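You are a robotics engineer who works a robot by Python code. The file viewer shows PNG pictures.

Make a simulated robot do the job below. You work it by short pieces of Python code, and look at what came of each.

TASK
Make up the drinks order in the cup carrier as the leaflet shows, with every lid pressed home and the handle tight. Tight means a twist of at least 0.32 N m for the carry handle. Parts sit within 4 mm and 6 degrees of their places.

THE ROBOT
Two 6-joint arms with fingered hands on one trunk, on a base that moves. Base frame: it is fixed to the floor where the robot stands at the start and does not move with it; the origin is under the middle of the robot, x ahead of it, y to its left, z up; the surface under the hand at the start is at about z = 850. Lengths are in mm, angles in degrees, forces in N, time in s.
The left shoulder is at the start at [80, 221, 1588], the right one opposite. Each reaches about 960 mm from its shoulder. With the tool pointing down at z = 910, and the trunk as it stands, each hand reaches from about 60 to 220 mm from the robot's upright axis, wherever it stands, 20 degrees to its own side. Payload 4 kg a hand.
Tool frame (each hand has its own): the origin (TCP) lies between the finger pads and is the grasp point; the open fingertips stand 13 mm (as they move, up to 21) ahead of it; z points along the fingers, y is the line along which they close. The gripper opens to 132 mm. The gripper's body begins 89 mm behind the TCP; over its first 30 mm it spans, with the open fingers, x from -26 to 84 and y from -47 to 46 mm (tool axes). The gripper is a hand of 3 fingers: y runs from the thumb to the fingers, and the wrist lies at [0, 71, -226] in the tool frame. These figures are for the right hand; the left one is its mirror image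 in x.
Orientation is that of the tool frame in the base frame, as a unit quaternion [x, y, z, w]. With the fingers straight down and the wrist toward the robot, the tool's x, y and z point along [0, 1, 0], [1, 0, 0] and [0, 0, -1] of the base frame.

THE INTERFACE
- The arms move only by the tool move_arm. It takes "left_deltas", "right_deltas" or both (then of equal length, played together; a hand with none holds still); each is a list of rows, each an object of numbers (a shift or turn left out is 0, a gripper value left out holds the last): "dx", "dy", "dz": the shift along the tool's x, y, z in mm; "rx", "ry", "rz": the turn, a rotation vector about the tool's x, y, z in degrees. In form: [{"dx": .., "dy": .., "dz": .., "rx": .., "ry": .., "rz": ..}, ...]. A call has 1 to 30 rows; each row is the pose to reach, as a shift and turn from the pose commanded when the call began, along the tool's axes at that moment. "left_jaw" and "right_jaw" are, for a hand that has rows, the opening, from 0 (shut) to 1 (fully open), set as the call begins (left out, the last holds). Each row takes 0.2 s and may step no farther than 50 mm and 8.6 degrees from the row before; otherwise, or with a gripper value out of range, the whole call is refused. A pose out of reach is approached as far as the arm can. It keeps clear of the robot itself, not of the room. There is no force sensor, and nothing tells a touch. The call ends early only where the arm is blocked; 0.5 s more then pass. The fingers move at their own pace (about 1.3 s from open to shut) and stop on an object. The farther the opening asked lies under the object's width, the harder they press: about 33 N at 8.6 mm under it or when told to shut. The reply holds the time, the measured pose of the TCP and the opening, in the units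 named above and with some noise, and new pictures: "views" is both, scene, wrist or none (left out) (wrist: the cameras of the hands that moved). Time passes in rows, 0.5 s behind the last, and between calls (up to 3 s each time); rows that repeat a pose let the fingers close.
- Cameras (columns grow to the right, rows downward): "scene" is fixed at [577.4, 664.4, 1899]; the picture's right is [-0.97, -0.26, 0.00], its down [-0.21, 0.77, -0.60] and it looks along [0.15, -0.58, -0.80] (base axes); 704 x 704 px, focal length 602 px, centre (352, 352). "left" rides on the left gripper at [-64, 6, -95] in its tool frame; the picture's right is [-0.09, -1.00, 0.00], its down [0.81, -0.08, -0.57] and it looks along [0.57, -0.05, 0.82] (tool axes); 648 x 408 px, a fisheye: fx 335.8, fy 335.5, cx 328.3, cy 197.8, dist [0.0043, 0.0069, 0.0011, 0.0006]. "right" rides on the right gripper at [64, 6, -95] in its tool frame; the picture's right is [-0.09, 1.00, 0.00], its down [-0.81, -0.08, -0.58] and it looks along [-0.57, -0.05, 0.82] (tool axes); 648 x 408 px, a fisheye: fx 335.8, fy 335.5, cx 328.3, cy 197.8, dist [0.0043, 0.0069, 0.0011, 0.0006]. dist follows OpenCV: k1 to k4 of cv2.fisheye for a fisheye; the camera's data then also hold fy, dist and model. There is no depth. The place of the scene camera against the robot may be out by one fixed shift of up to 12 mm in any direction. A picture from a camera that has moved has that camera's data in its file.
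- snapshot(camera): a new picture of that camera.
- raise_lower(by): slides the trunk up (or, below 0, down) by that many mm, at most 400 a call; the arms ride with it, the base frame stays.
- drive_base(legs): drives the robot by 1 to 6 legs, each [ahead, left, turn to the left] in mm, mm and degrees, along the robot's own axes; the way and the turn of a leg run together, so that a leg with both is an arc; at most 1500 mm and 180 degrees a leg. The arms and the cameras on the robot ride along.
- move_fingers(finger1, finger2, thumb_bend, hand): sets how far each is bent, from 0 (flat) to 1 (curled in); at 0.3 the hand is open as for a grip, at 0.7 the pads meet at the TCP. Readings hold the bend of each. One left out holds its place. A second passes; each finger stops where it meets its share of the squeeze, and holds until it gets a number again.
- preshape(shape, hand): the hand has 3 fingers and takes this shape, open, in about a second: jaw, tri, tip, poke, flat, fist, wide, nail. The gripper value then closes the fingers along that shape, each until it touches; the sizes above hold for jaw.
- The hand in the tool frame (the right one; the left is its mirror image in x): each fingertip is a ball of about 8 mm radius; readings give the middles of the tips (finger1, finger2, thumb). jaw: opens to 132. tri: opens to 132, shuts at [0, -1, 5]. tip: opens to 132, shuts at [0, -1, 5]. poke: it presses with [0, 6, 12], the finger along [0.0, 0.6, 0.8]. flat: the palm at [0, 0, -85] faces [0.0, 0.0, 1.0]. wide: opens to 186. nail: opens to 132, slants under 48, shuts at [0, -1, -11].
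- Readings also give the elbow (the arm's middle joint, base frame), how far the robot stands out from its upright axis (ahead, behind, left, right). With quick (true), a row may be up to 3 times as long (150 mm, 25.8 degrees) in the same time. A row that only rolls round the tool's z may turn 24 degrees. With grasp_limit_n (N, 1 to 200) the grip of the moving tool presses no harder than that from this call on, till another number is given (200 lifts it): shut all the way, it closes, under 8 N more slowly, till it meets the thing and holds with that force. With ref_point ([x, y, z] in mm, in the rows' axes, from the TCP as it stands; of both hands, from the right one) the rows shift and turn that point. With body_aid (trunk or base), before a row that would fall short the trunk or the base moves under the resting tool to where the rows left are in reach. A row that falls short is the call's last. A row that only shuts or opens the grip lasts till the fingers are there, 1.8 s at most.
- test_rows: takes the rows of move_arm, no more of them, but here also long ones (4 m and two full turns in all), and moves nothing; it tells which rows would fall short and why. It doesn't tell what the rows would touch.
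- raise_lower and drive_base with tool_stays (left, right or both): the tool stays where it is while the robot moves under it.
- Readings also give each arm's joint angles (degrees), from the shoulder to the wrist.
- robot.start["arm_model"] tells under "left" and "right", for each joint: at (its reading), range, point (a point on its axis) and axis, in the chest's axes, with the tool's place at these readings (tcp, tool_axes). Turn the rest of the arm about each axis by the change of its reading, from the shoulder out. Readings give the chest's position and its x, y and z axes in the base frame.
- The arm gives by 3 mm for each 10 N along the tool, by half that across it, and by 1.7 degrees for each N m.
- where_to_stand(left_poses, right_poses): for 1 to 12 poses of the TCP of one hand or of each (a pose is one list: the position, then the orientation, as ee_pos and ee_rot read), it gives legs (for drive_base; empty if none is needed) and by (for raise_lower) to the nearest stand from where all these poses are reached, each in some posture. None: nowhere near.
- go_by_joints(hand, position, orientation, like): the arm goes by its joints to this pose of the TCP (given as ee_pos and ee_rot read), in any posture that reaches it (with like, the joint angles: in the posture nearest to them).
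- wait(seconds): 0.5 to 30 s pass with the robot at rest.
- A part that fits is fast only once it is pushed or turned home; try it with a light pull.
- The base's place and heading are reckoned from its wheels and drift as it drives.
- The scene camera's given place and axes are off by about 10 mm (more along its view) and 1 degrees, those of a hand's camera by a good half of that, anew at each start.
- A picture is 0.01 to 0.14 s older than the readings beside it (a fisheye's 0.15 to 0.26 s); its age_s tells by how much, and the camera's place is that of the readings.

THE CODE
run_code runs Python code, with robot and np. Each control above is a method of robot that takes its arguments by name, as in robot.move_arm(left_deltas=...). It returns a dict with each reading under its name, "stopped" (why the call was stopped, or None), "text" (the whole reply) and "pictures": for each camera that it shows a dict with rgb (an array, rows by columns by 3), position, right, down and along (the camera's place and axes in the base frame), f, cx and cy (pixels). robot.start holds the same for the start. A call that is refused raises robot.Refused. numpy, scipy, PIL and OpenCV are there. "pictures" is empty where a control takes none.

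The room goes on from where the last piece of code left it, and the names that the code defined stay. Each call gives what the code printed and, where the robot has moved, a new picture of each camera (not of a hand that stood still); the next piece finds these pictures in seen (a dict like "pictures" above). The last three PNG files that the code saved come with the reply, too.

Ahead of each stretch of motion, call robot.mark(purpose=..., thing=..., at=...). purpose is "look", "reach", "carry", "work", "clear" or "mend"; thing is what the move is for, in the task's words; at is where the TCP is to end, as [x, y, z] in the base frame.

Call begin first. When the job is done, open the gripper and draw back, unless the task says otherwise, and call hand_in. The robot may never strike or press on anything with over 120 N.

Request:
begin()

```text
The code runs in /workdir/runs/start0.
time: 0.0
left_ee_pos: [442.1, 593.8, 986.4]
left_ee_rot: [0.708, 0.707, 0.0, 0.0]
left_grip_width: 132.2
left_shape: jaw
left_bend: [0.3, 0.3, 0.3]
left_fingertips: [[-11.9, 74.1, 6.0], [12.2, 74.0, 5.0], [0.1, -75.2, 3.7]]
left_joint angles: [40.9, 32.4, 0.0, 50.8, -27.1, -113.0, -44.9]
left_elbow: [258.3, 373.0, 1292.5]
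right_ee_pos: [599.6, -341.5, 986.6]
right_ee_rot: [0.707, 0.707, 0.0, 0.0]
right_grip_width: 131.9
right_shape: jaw
right_bend: [0.3, 0.3, 0.3]
right_fingertips: [[12.2, 74.3, 5.3], [-12.0, 73.5, 5.4], [-0.2, -74.8, 4.0]]
right_joint angles: [11.6, 40.9, 0.0, 35.9, -8.3, -115.8, -12.6]
right_elbow: [350.5, -277.3, 1327.9]
trunk travel left (down, up): [-840.0, 0.0]
robot x, y, heading: [2.0, -0.3, 0.1]
stands out: [730.0, 290.0, 649.0, 387.0]
chest position: [4.8, 0.1, 1586.7]
chest axes: [[1.0, 0.0, -0.0031], [0.0, 1.0, -0.0007], [0.0031, 0.0007, 1.0]]
at 0 s; pictures: scene, right, left
```

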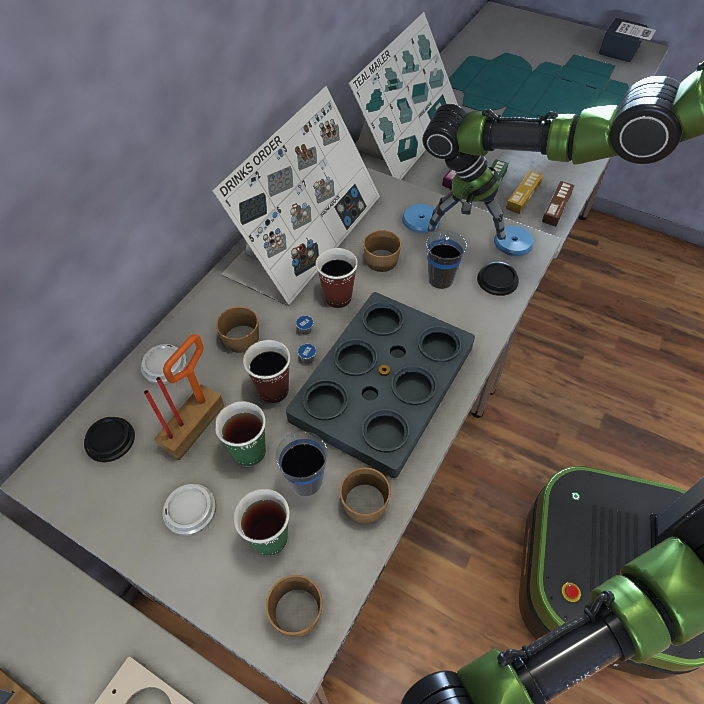

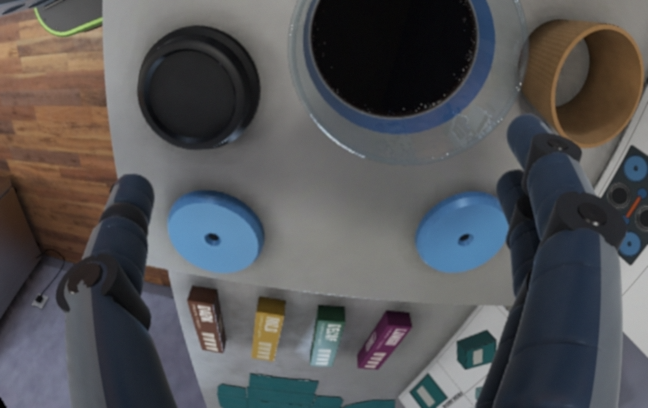

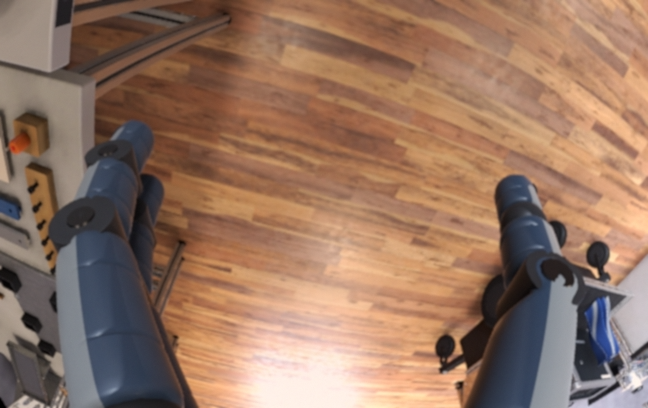

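```python
import numpy as np, cv2, json
from PIL import Image
S=robot.start
print(S.keys())
for k,v in S['pictures'].items():
    print(k,{a:(b if a!='rgb' else b.shape) for a,b in v.items()})
print(json.dumps(S['arm_model'],default=str))
im=S['pictures']['scene']['rgb']
Image.fromarray(im).save('scene0.png')
c=Image.fromarray(im).crop((200,75,400,315)).resize((1200,1440),Image.LANCZOS); c.save('leaf.png')
```

```text
dict_keys(['stopped', 'text', 'time', 'left_ee_pos', 'left_ee_rot', 'left_grip_width', 'left_shape', 'left_bend', 'left_fingertips', 'left_joint angles', 'left_elbow', 'right_ee_pos', 'right_ee_rot', 'right_grip_width', 'right_shape', 'right_bend', 'right_fingertips', 'right_joint angles', 'right_elbow', 'trunk travel left (down, up)', 'robot x, y, heading', 'stands out', 'chest position', 'chest axes', 'pictures', 'arm_model'])
scene {'position': array([ 577.4,  664.4, 1899. ]), 'right': array([-0.966 , -0.2586,  0.    ]), 'down': array([-0.2072,  0.7737, -0.5987]), 'along': array([ 0.1548, -0.5783, -0.801 ]), 'f': 602.0, 'cx': 352.0, 'cy': 352.0, 'age_s': 0.066, 'rgb': (704, 704, 3)}
right {'position': array([ 605.1, -277.5, 1082.6]), 'right': array([ 0.9957, -0.093 ,  0.    ]), 'down': array([-0.0761, -0.8145,  0.575 ]), 'along': array([-0.0534, -0.5725, -0.8181]), 'f': 335.8, 'cx': 328.3, 'cy': 197.8, 'fy': 335.5, 'dist': array([0.0043, 0.0069, 0.0011, 0.0006]), 'model': 'fisheye', 'age_s': 0.233, 'rgb': (408, 648, 3)}
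left {'position': array([ 449.3,  530.3, 1079.2]), 'right': array([-9.957e-01, -9.350e-02,  7.000e-04]), 'down': array([-0.0762,  0.8147,  0.5749]), 'along': array([-0.0544,  0.5723, -0.8183]), 'f': 335.8, 'cx': 328.3, 'cy': 197.8, 'fy': 335.5, 'dist': array([0.0043, 0.0069, 0.0011, 0.0006]), 'model': 'fisheye', 'age_s': 0.224, 'rgb': (408, 648, 3)}
{"left": {"at": [40.9, 32.43, 0.0, 50.77, -27.1, -112.98, -44.9], "range": [[-107.0, 107.0], [-66.0, 124.0], [0.0, 0.0], [2.0, 147.0], [-164.0, 164.0], [-115.0, 115.0], [-172.0, 172.0]], "point": [[74.7, 219.7, 104.1], [75.0, 219.8, 0.5], [121.0, 259.4, -94.3], [252.2, 372.6, -295.0], [331.1, 440.9, -345.3], [505.8, 592.1, -372.2], [461.1, 592.1, -426.1]], "axis": [[-0.0031, -0.0007, 1.0], [0.6547, -0.7559, 0.0015], [0.0, 0.0, 0.0], [0.6547, -0.7559, 0.0015], [-0.7509, -0.6502, 0.1156], [0.5434, -0.7079, -0.4511], [0.6386, -0.0002, 0.7695]], "slides": [false, false, false, false, false, false, false], "tcp": [436.3, 592.2, -598.2], "tool_axes": [[-0.0003, 1.0, 0.0005], [1.0, 0.0003, 0.0054], [0.0054, 0.0005, -1.0]]}, "right": {"at": [11.65, 40.89, 0.0, 35.91, -8.27, -115.81, -12.61], "range": [[-107.0, 107.0], [-66.0, 124.0], [0.0, 0.0], [2.0, 147.0], [-164.0, 164.0], [-115.0, 115.0], [-172.0, 172.0]], "point": [[74.7, -221.9, 103.8], [75.0, -221.9, 0.2], [147.4, -236.7, -84.6], [344.3, -277.1, -257.6], [440.4, -296.8, -319.3], [662.3, -342.5, -371.8], [617.6, -342.4, -425.7]], "axis": [[0.0031, 0.0007, -1.0], [-0.2019, -0.9794, -0.0013], [0.0, 0.0, 0.0], [-0.2019, -0.9794, -0.0013], [0.9542, -0.1964, -0.2257], [-0.1681, -0.976, 0.1388], [-0.6383, 0.0004, -0.7698]], "slides": [false, false, false, false, false, false, false], "tcp": [592.9, -342.3, -597.8], "tool_axes": [[0.0, 1.0, 0.0006], [1.0, 0.0, 0.0059], [0.0059, 0.0006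, -1.0]]}}
at 0 s; pictures: scene0.png, leaf.png
```

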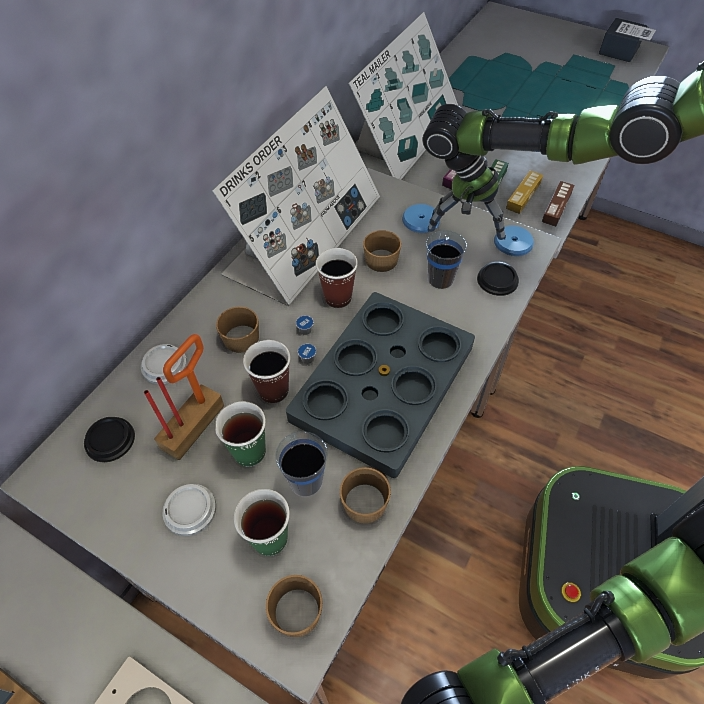

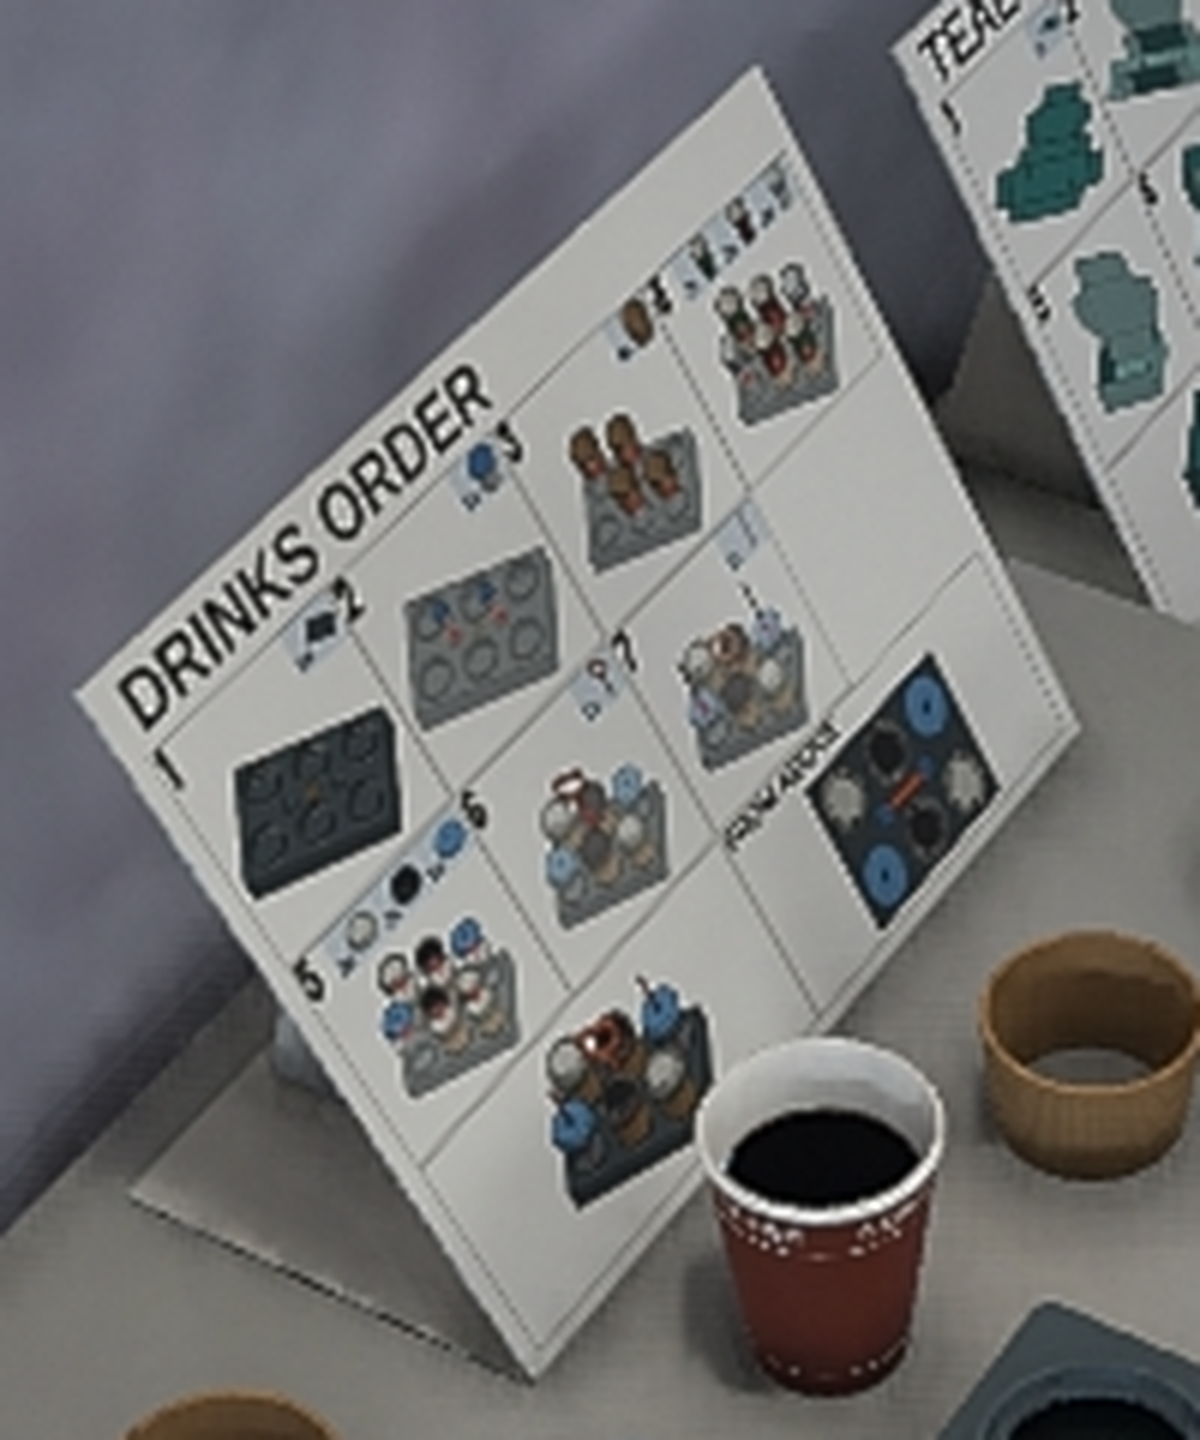

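```python
def snap(cam,n=1):
    ims=[];p=None
    for i in range(n):
        r=robot.snapshot(camera=cam); p=r['pictures'][cam]; ims.append(p['rgb'].astype(np.float32))
    p=dict(p); p['rgb']=np.clip(np.mean(ims,0)+.5,0,255).astype(np.uint8); p['f32']=np.mean(ims,0)
    return p
sc0=snap('scene',8)
src=np.float32([[212.5,190.5],[326.3,86],[380,196.8],[288.8,304.6]])-0.5
W,H=1600,1200
M=cv2.getPerspectiveTransform(src,np.float32([[0,0],[W,0],[W,H],[0,H]]))
out=cv2.warpPerspective(sc0['rgb'],M,(W,H),flags=cv2.INTER_CUBIC)
Image.fromarray(out).save('leaf_rect.png')
Image.fromarray(sc0['rgb']).crop((60,280,420,660)).resize((1440,1520),Image.LANCZOS).save('c1.png')
Image.fromarray(sc0['rgb']).crop((270,170,570,490)).resize((1350,1440),Image.LANCZOS).save('c2.png')
```

```text
at 0 s; pictures: leaf_rect.png, c1.png, c2.png
```

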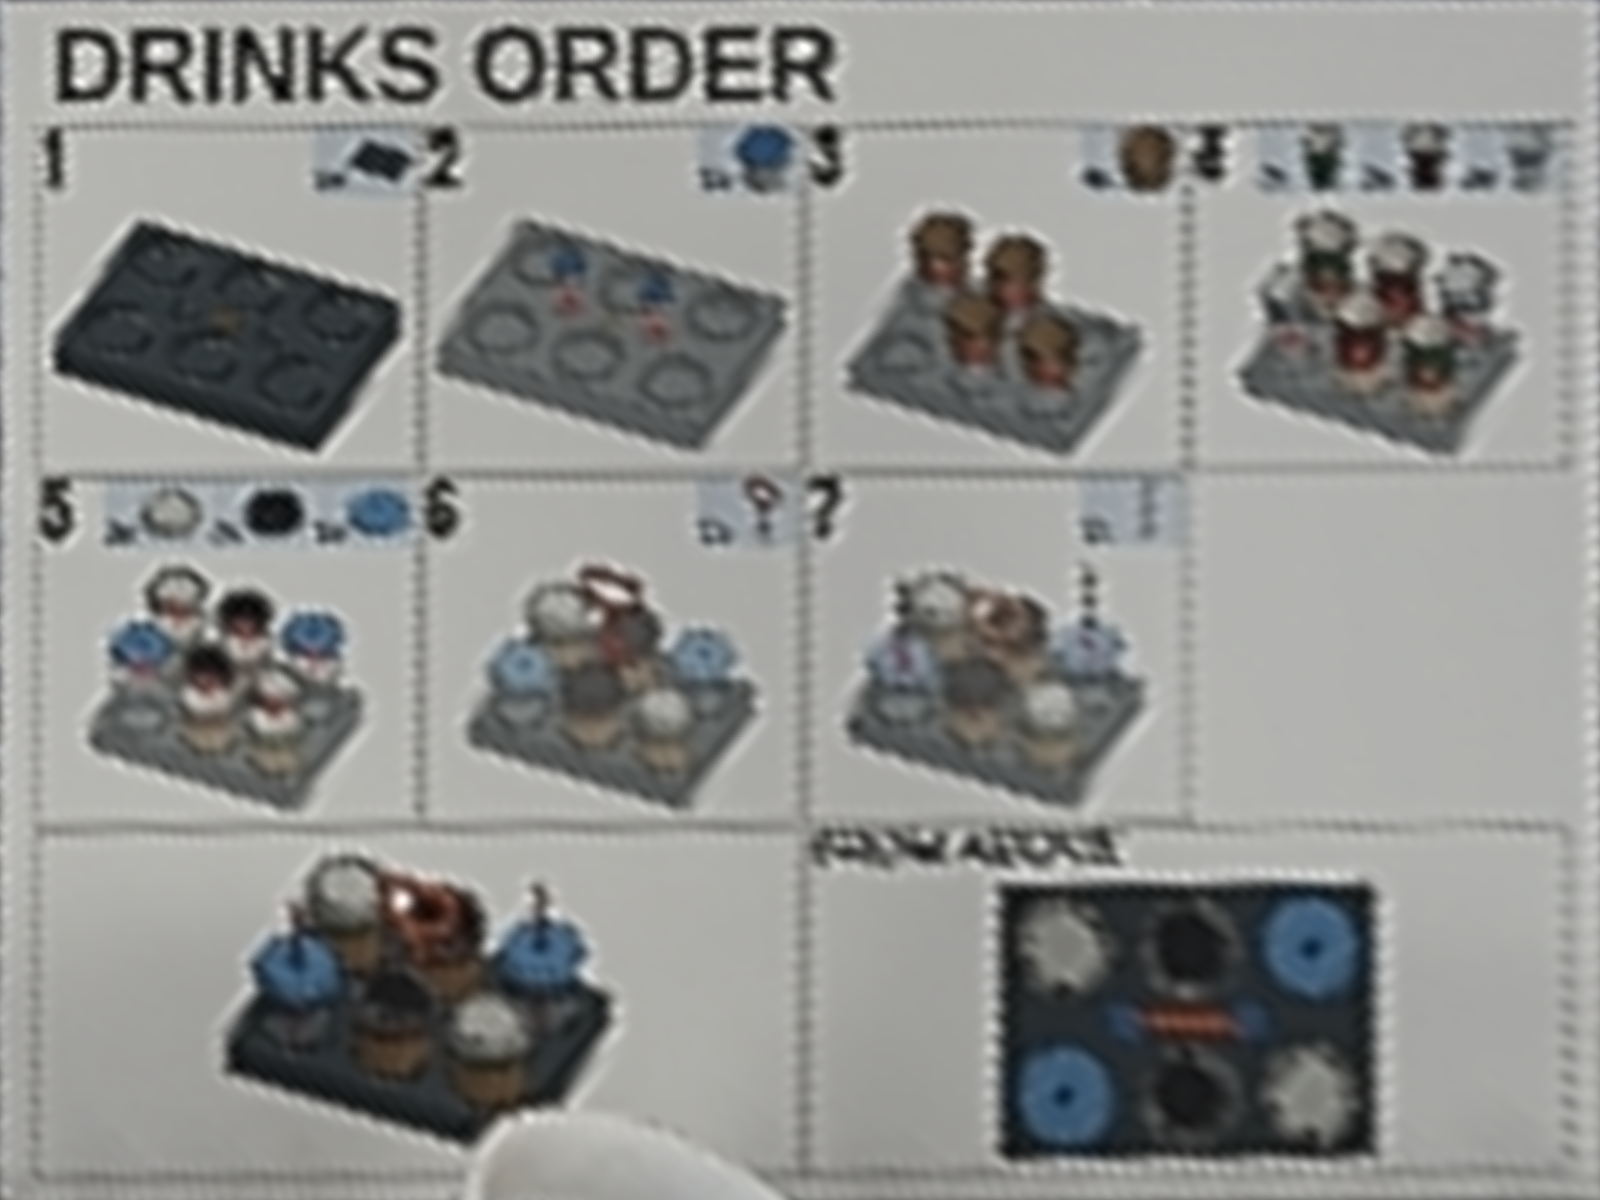

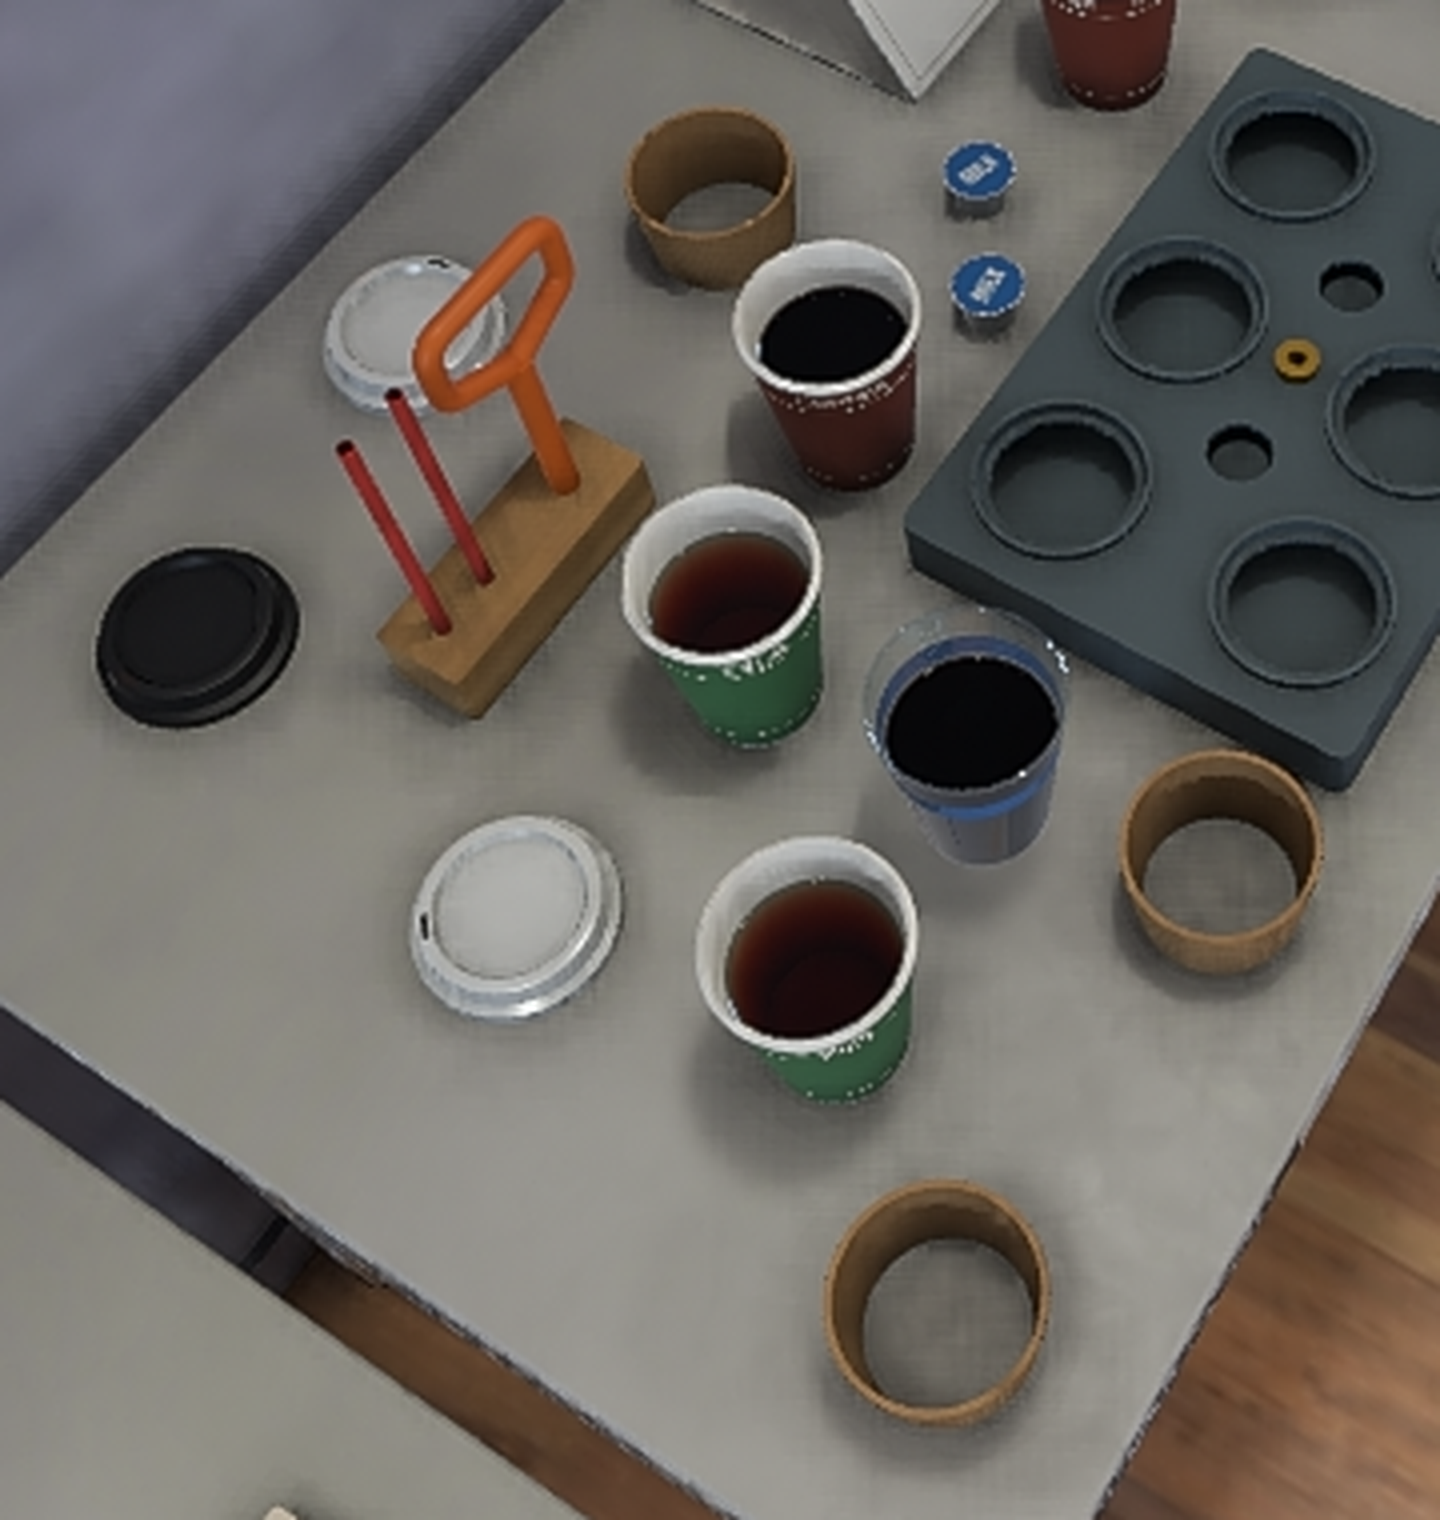

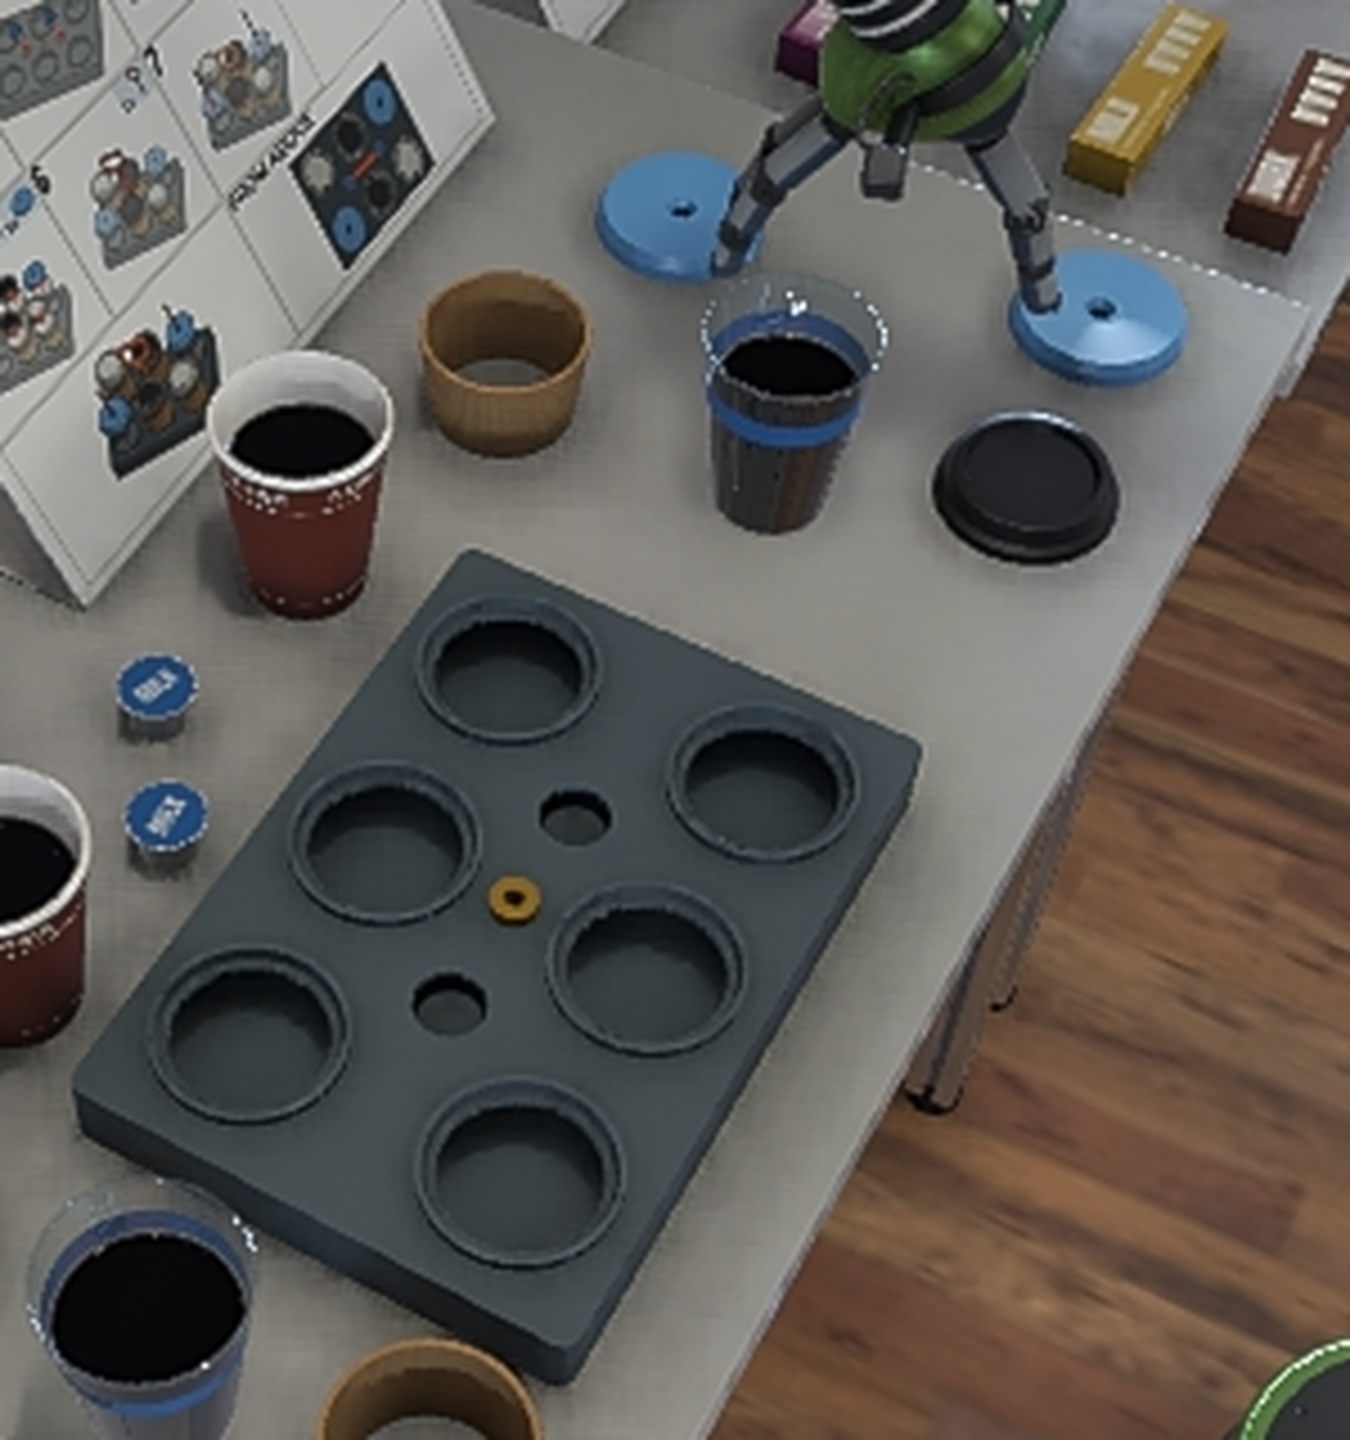

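```python
from scipy.spatial.transform import Rotation as Rot
from scipy.optimize import least_squares
np.set_printoptions(precision=1,suppress=True,linewidth=150)
def camR(p):
    R=np.array([p['right'],p['down'],p['along']],float)
    U,_,Vt=np.linalg.svd(R); return U@Vt
def proj(p,X):
    X=np.asarray(X,float); Y=(X-np.asarray(p['position']))@camR(p).T
    if p.get('model')=='fisheye':
        r=np.hypot(Y[...,0],Y[...,1])+1e-12; th=np.arctan2(r,Y[...,2]); k=p['dist']
        td=th*(1+k[0]*th**2+k[1]*th**4+k[2]*th**6+k[3]*th**8)
        return np.stack([p['cx']+p['f']*td*Y[...,0]/r,p['cy']+p['fy']*td*Y[...,1]/r],-1)
    return np.stack([p['cx']+p['f']*Y[...,0]/Y[...,2],p['cy']+p['f']*Y[...,1]/Y[...,2]],-1)
def ray(p,uv):
    uv=np.asarray(uv,float)
    if p.get('model')=='fisheye':
        a=(uv[...,0]-p['cx'])/p['f']; b=(uv[...,1]-p['cy'])/p['fy']; td=np.hypot(a,b)+1e-12; th=td.copy(); k=p['dist']
        for _ in range(12): th=td/(1+k[0]*th**2+k[1]*th**4+k[2]*th**6+k[3]*th**8)
        d=np.stack([np.sin(th)*a/td,np.sin(th)*b/td,np.cos(th)],-1)
    else:
        d=np.stack([(uv[...,0]-p['cx'])/p['f'],(uv[...,1]-p['cy'])/p['f'],np.ones(uv.shape[:-1])],-1); d/=np.linalg.norm(d,axis=-1,keepdims=True)
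    return d@camR(p)
def onz(p,uv,z):
    d=ray(p,uv); o=np.asarray(p['position'],float); t=(z-o[2])/d[...,2]; return o+d*t[...,None]
def ortho(p,z,xr,yr,s,grid=50,name=None):
    # picture: up=+x, left=+y
    xs=np.arange(xr[1],xr[0],-1/s); ys=np.arange(yr[1],yr[0],-1/s)
    Xg,Yg=np.meshgrid(xs,ys,indexing='ij'); P=np.stack([Xg,Yg,np.full_like(Xg,z)],-1)
    uv=proj(p,P).astype(np.float32)
    o=cv2.remap(p['rgb'],uv[...,0],uv[...,1],cv2.INTER_CUBIC)
    o=np.ascontiguousarray(o)
    if grid:
        ov=o.copy()
        for x in range(int(np.ceil(xr[0]/grid)*grid),int(xr[1]),grid):
            r=int(round((xr[1]-x)*s)); cv2.line(ov,(0,r),(o.shape[1],r),(255,255,0),1); cv2.putText(o,str(x),(2,r-2),0,.45,(255,255,0),1);cv2.putText(ov,str(x),(2,r-2),0,.45,(255,255,0),1)
        for y in range(int(np.ceil(yr[0]/grid)*grid),int(yr[1]),grid):
            c=int(round((yr[1]-y)*s)); cv2.line(ov,(c,0),(c,o.shape[0]),(255,255,0),1); cv2.putText(o,str(y),(c+2,12),0,.45,(255,255,0),1);cv2.putText(ov,str(y),(c+2,12),0,.45,(255,255,0),1)
        o=cv2.addWeighted(o,.7,ov,.3,0)
    if name: Image.fromarray(o).save(name)
    return o
ortho(sc0,850,(350,1200),(-650,650),1.3,name='top.png');
r0=snap('right',6)
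Image.fromarray(r0['rgb']).resize((1620,1020),Image.LANCZOS).save('r0.png')
```

```text
at 0 s; pictures: top.png, r0.png
```

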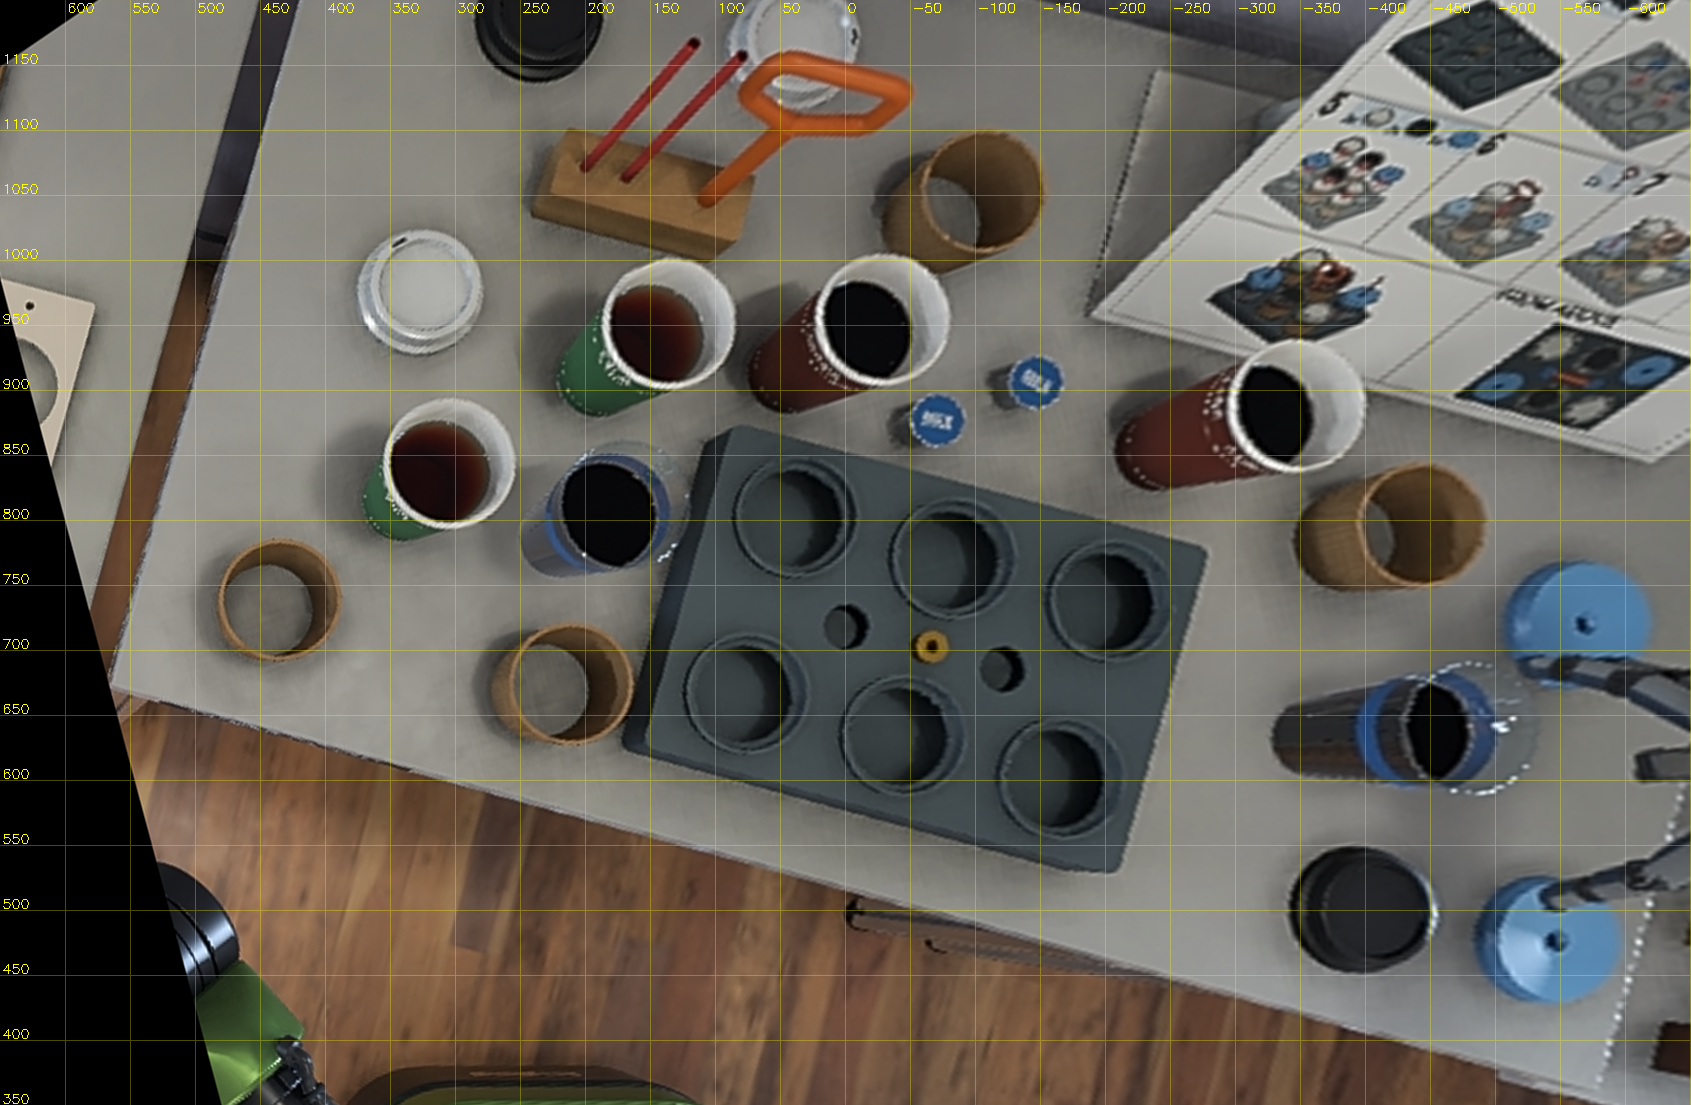

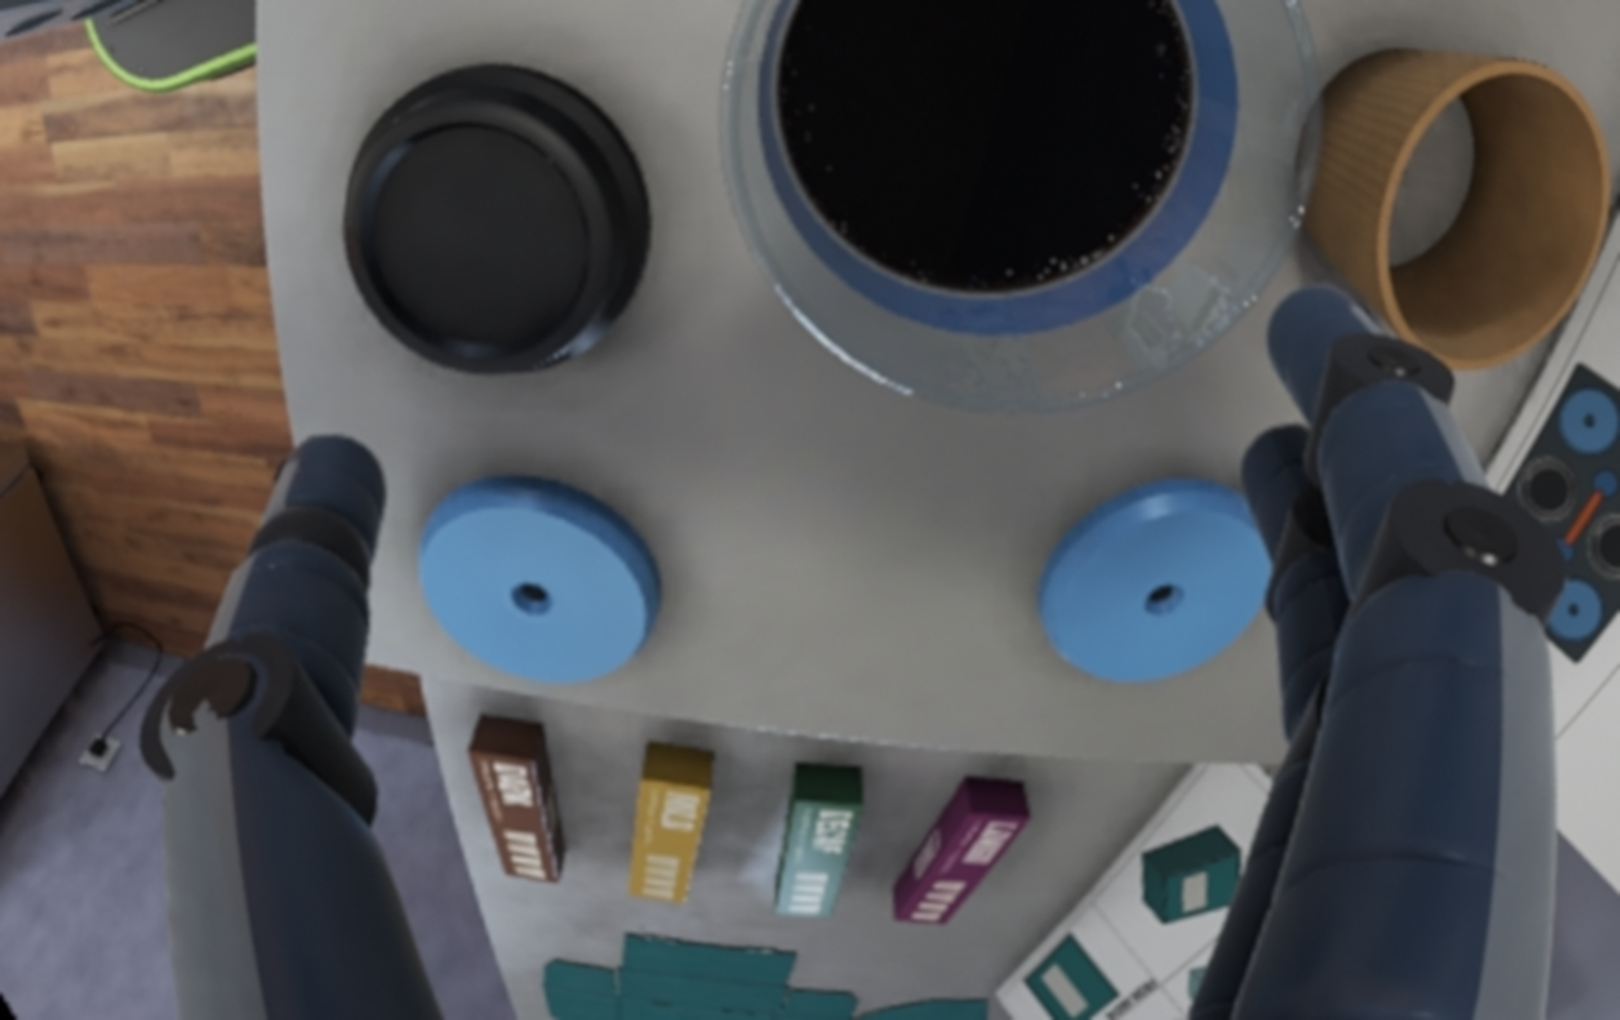

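```python
AM=S['arm_model']
def rv(a,deg): 
    a=np.asarray(a,float); n=np.linalg.norm(a)
    return np.eye(3) if n<1e-9 else Rot.from_rotvec(a/n*np.radians(deg)).as_matrix()
def fk(h,q):
    m=AM[h]; R=np.eye(3); t=np.zeros(3); pts=[]
    for i in range(7):
        P=np.array(m['point'][i]); pts.append(R@P+t)
        Ri=rv(m['axis'][i],q[i]-m['at'][i]); t=R@(P-Ri@P)+t; R=R@Ri
    return R@np.array(m['tcp'])+t, R@np.array(m['tool_axes']).T, np.array(pts)
def Rdown(yaw):  # yaw: heading of tool y (thumb->fingers) in the base frame
    c,s=np.cos(np.radians(yaw)),np.sin(np.radians(yaw))
    return np.array([[-s,c,0],[c,s,0],[0,0,-1.]]).T
def wrap(a): return (a+180)%360-180
def sub1(ax,a,b):
    ax=np.array(ax)/np.linalg.norm(ax); a=a-ax*(a@ax); b=b-ax*(b@ax)
    return np.degrees(np.arctan2(ax@np.cross(a,b),a@b))
def ik(h,p,R):
    # analytic, chest frame; returns list of (q, margin)
    m=AM[h]; at=np.array(m['at']); P=np.array(m['point']); A=np.array(m['axis']); T0=np.array(m['tool_axes']).T
    wl=T0.T@(P[5]-np.array(m['tcp'])); w=p+R@wl
    sh=P[1]; L1=np.linalg.norm(P[3]-sh); L2=np.linalg.norm(P[5]-P[3]); d=np.linalg.norm(w-sh)
    if d>L1+L2-0.3: return []
    q=at.copy(); q[0]+=sub1(A[0],P[5]-sh,w-sh)
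    e0=np.degrees(np.arccos((P[3]-sh)@(P[5]-P[3])/L1/L2)); e=np.degrees(np.arccos(np.clip((d*d-L1*L1-L2*L2)/(2*L1*L2),-1,1)))
    q[3]+=e-e0
    R1=rv(A[0],q[0]-at[0]); R4=rv(A[3],q[3]-at[3])
    w4=P[3]+R4@(P[5]-P[3])
    q[1]+=sub1(A[1],w4-sh,R1.T@(w-sh))
    Ra=R1@rv(A[1],q[1]-at[1])@R4
    Rw=Ra.T@R@T0.T
    a5,a6,a7=[A[i]/np.linalg.norm(A[i]) for i in (4,5,6)]
    v=Rw@a7; ang=np.degrees(np.arccos(np.clip(v@a5,-1,1))); cur=sub1(a6,a5,a7)
    out=[]
    for sg in (1,-1):
        d6=sg*ang-cur; R6=rv(a6,d6); d5=sub1(a5,R6@a7,v); R5=rv(a5,d5)
        R7=(R5@R6).T@Rw; d7=sub1(a7,a6,R7@a6)
        qq=q.copy(); qq[4]=wrap(at[4]+d5); qq[5]=wrap(at[5]+d6); qq[6]=wrap(at[6]+d7)
        rg=np.array(m['range']); mg=np.minimum(qq-rg[:,0],rg[:,1]-qq); mg[2]=99
        out.append((qq,mg.min()))
    return out
for h in ('left','right'):
    p,R,_=fk(h,AM[h]['at']); print(ik(h,p,R))
    q=np.array([10,50,0,60,40,-60,70.]); p,R,_=fk(h,q); print(ik(h,p,R))
TH=-15.0
def t2w(u,v): 
    c,s=np.cos(np.radians(TH)),np.sin(np.radians(TH)); return np.array([c*u-s*v,s*u+c*v])
def w2t(x,y):
    c,s=np.cos(np.radians(TH)),np.sin(np.radians(TH)); return np.array([c*x+s*y,-s*x+c*y])
objs={'S1':(589,621,895),'S2':(585,397,895),'S3':(1012,204,895),'S4':(858,-169,895),'G1':(699,540,945),'G2':(832,420,945),'R1':(873,278,945),'R2':(888,-10,945),'C1':(705,415,950),'C2':(704,-184,950),'M1':(857,173,870),'M2':(903,107,870),'W1':(857,569,865),'W2':(1114,345,865),'K1':(1080,538,865),'K2':(584,-247,865),'B1':(599,-393,865),'B2':(839,-350,865),'H':(967,389,1000),'T1':(968,451,980),'T2':(968,484,980),
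 'FL':(756,258,970),'FM':(756,137,970),'FR':(756,16,970),'NL':(616,258,970),'NM':(616,137,970),'NR':(616,16,970),'CEN':(686,137,1030)}
def feas(h,bu,bv,dz,o,yaws=range(-180,180,15),mg=4):
    s=''
    for y in yaws:
        p=np.array([o[0]-bu-4,o[1]-bv,o[2]-1587-dz]); sols=ik(h,p,Rdown(y))
        ok=[q for q,m in sols if m>mg and q[5]<0]; ok2=[q for q,m in sols if m>mg and q[5]>0]
        s+= 'B' if ok and ok2 else ('#' if ok else ('+' if ok2 else '.'))
    return s
for k,o in objs.items():
    print(k.ljust(4),*[feas(h,280,150,dz,o) for h in ('left','right') for dz in (0,-150,-300)])
```

```text
[(array([ 40.9,  32.4,   0. ,  50.8, 152.9, 113. , 135.1]), np.float64(2.0122736404947545)), (array([  40.9,   32.4,    0. ,   50.8,  -27.1, -113. ,  -44.9]), np.float64(2.0181756734600214))]
[(array([  10.,   50.,    0.,   60., -140.,   60., -110.]), np.float64(23.99595805131105)), (array([ 10.,  50.,   0.,  60.,  40., -60.,  70.]), np.float64(54.990272319635864))]
[(array([ 11.6,  40.9,   0. ,  35.9, 171.7, 115.8, 167.4]), np.float64(-7.724533422408854)), (array([  11.6,   40.9,    0. ,   35.9,   -8.3, -115.8,  -12.6]), np.float64(-0.8124731295585832))]
[(array([  10.,   50.,    0.,   60., -140.,   60., -110.]), np.float64(23.981434821940354)), (array([ 10.,  50.,   0.,  60.,  40., -60.,  70.]), np.float64(54.999939799601066))]
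S1   BBB.#BBBBBBBB......BBBBB BB#.#BBBBB............BB BB#..BBB................ ........................ ........................ .BBB#.#BBB..............
S2   ##BBBBBBBB......BBBBBBBB .#BBBBB............BBBBB ........................ BBBB.#BBBBBB.........BBB BBB#.#BBBBBB..........BB BBB#..#BBB..............
S3   ........................ #BBB...............BBB#. #BBBBBB.........BBBBBB#. ........................ B##B.................... #..#BBB..............BBB
S4   ........................ ........................ B................BBB#.#B #BBBBBBB........BBBBBBB. #BBBBBB..........BBBBB#. .#BBB..............BBB#.
G1   B#.#BBBBBB........BBBBBB B#.#BBBB.............BBB B..#B..................B ........................ BBB#.#BBB............... BBB#.#BBBBB...........BB
G2   .#BBBBBBBB......BBBBBBB# ..#BBBB............BBBB# ..#BB................BB# ........................ BB#.#BBBB.............BB BB#.#BBBBBB.........BBBB
R1   #BBBBBBBB#...#BBBBBBBB#. .#BBBB...........BBBBB#. .#BB...............BBB#. BB.#BBB................B B#.##BBBBBB.......BBBBBB B#..#BBB.............BBB
R2   ....................B##B BBBBB..........BBBBB#..# BBBB............BBBB#..# .#BBBBBBBB......BBBBBBBB ..#BBBB...........BBBBB# ..#BB...............BBB#
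C1   ##BBBBBBB........BBBBBBB ..#BBB..............BBB# ..#....................# BBB#.BBBBB.............B BB#..#BBBBBB.........BBB BB#..#BBB..............B
C2   ...................B.#B. BBB...........BBBBB#.#BB BBB...........BBBBB#.##B #BBBBBB.........BBBBBB#. #BBBB.............BBBB#. #B...................B..
M1   BBBB..............BBBB## #BBBBBB........BBBBBB#.. #BBBB............BBBB#.. B#.BBB................BB B#.#BBBBBBB.......BBBBBB #..#BBBB............BBBB
M2   ........................ BBBBBB.........BBBBBB#.# #BBBB...........BBBBB#.. B.#BB..................B #.#BBBBBBBB#....BBBBBBBB #..#BBBB............BBBB
W1   B##BBBB..............BBB #..#BBBBBB........BBBBBB #..#BBBB............BBBB ........................ ........................ ........................
W2   ........................ ........................ .#.....................# ........................ ........................ ........................
K1   ........................ ........................ #.#B..................BB ........................ ........................ ........................
K2   ........................ ...............BBB#.#BBB BBBB........BBBBBB#..#BB BBBBBBB#....BBBBBBBBB##B BBBB............BBBBB.#B BB................BB....
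B1   ........................ ........................ ........................ BBBBBBB####BBBBBBBBB##BB BBBB..........BBBBB#..#B BB..............BBB#..#B
B2   ........................ ........................ ........................ BB.................BBB.B BBBBBBB.......BBBBBBB#.# BBBB.............BBBB#.#
H    .#BBBBB...........BBBBB# .#BBBBB...........BBBBB# ..#BB...............BBB# ........................ ........................ B#..#B..................
T1   ..BBBBB............BBBBB ..#BBBBB..........BBBBB# ..#BBB..............BBB# ........................ ........................ ........................
T2   #.#BBBB.............BBBB #.#BBBBBB.........BBBBB# ..#BBB..............BBB# ........................ ........................ ........................
FL   #BBBBBB.........BBBBBB#. #BBBB.............BBBB#. .B...................B.. BB#.#BBBBBBB......BBBBBB B#..#BBBB............BBB B#..#BB................B
FM   BBBBBB........BBBBBBB#.# BBBB.............BBBB#.# BB.................BB... B#.#BBBBBB........BBBBBB B#.#BBBB.............BBB B..#B..................B
FR   BBBBBBB#####BBBBBBBB#.#B BBBB............BBBB#.## BB................BB#..# #.#BBBBBB.........BBBBBB #.#BBBB.............BBBB ...B...................B
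NL   BBBBBB..........BBBBBB.# #BBB..............BBB#.. ........................ BB#..BBBBBBB........BBBB BB#..#BBB..............B ..#..#..................
NM   BBBBB.........BBBBBB#.#B BBB..............BBB#.#B ........................ BB#.#BBBBB..........BBBB B#..#BBB..............BB ........................
NR   BBBBB........BBBBBB#.#BB BB.............BBBB#..#B ..................B#..#B #.#BBBBBB..........BBBBB #.#BBBB..............BBB ........................
CEN  BBBBB...........BBBB##.# BBB...............BB#..# ........................ B#.#BBBBB...........BBBB B#..BBB...............BB ........................
at 0 s; pictures: none, as the robot has not moved
```

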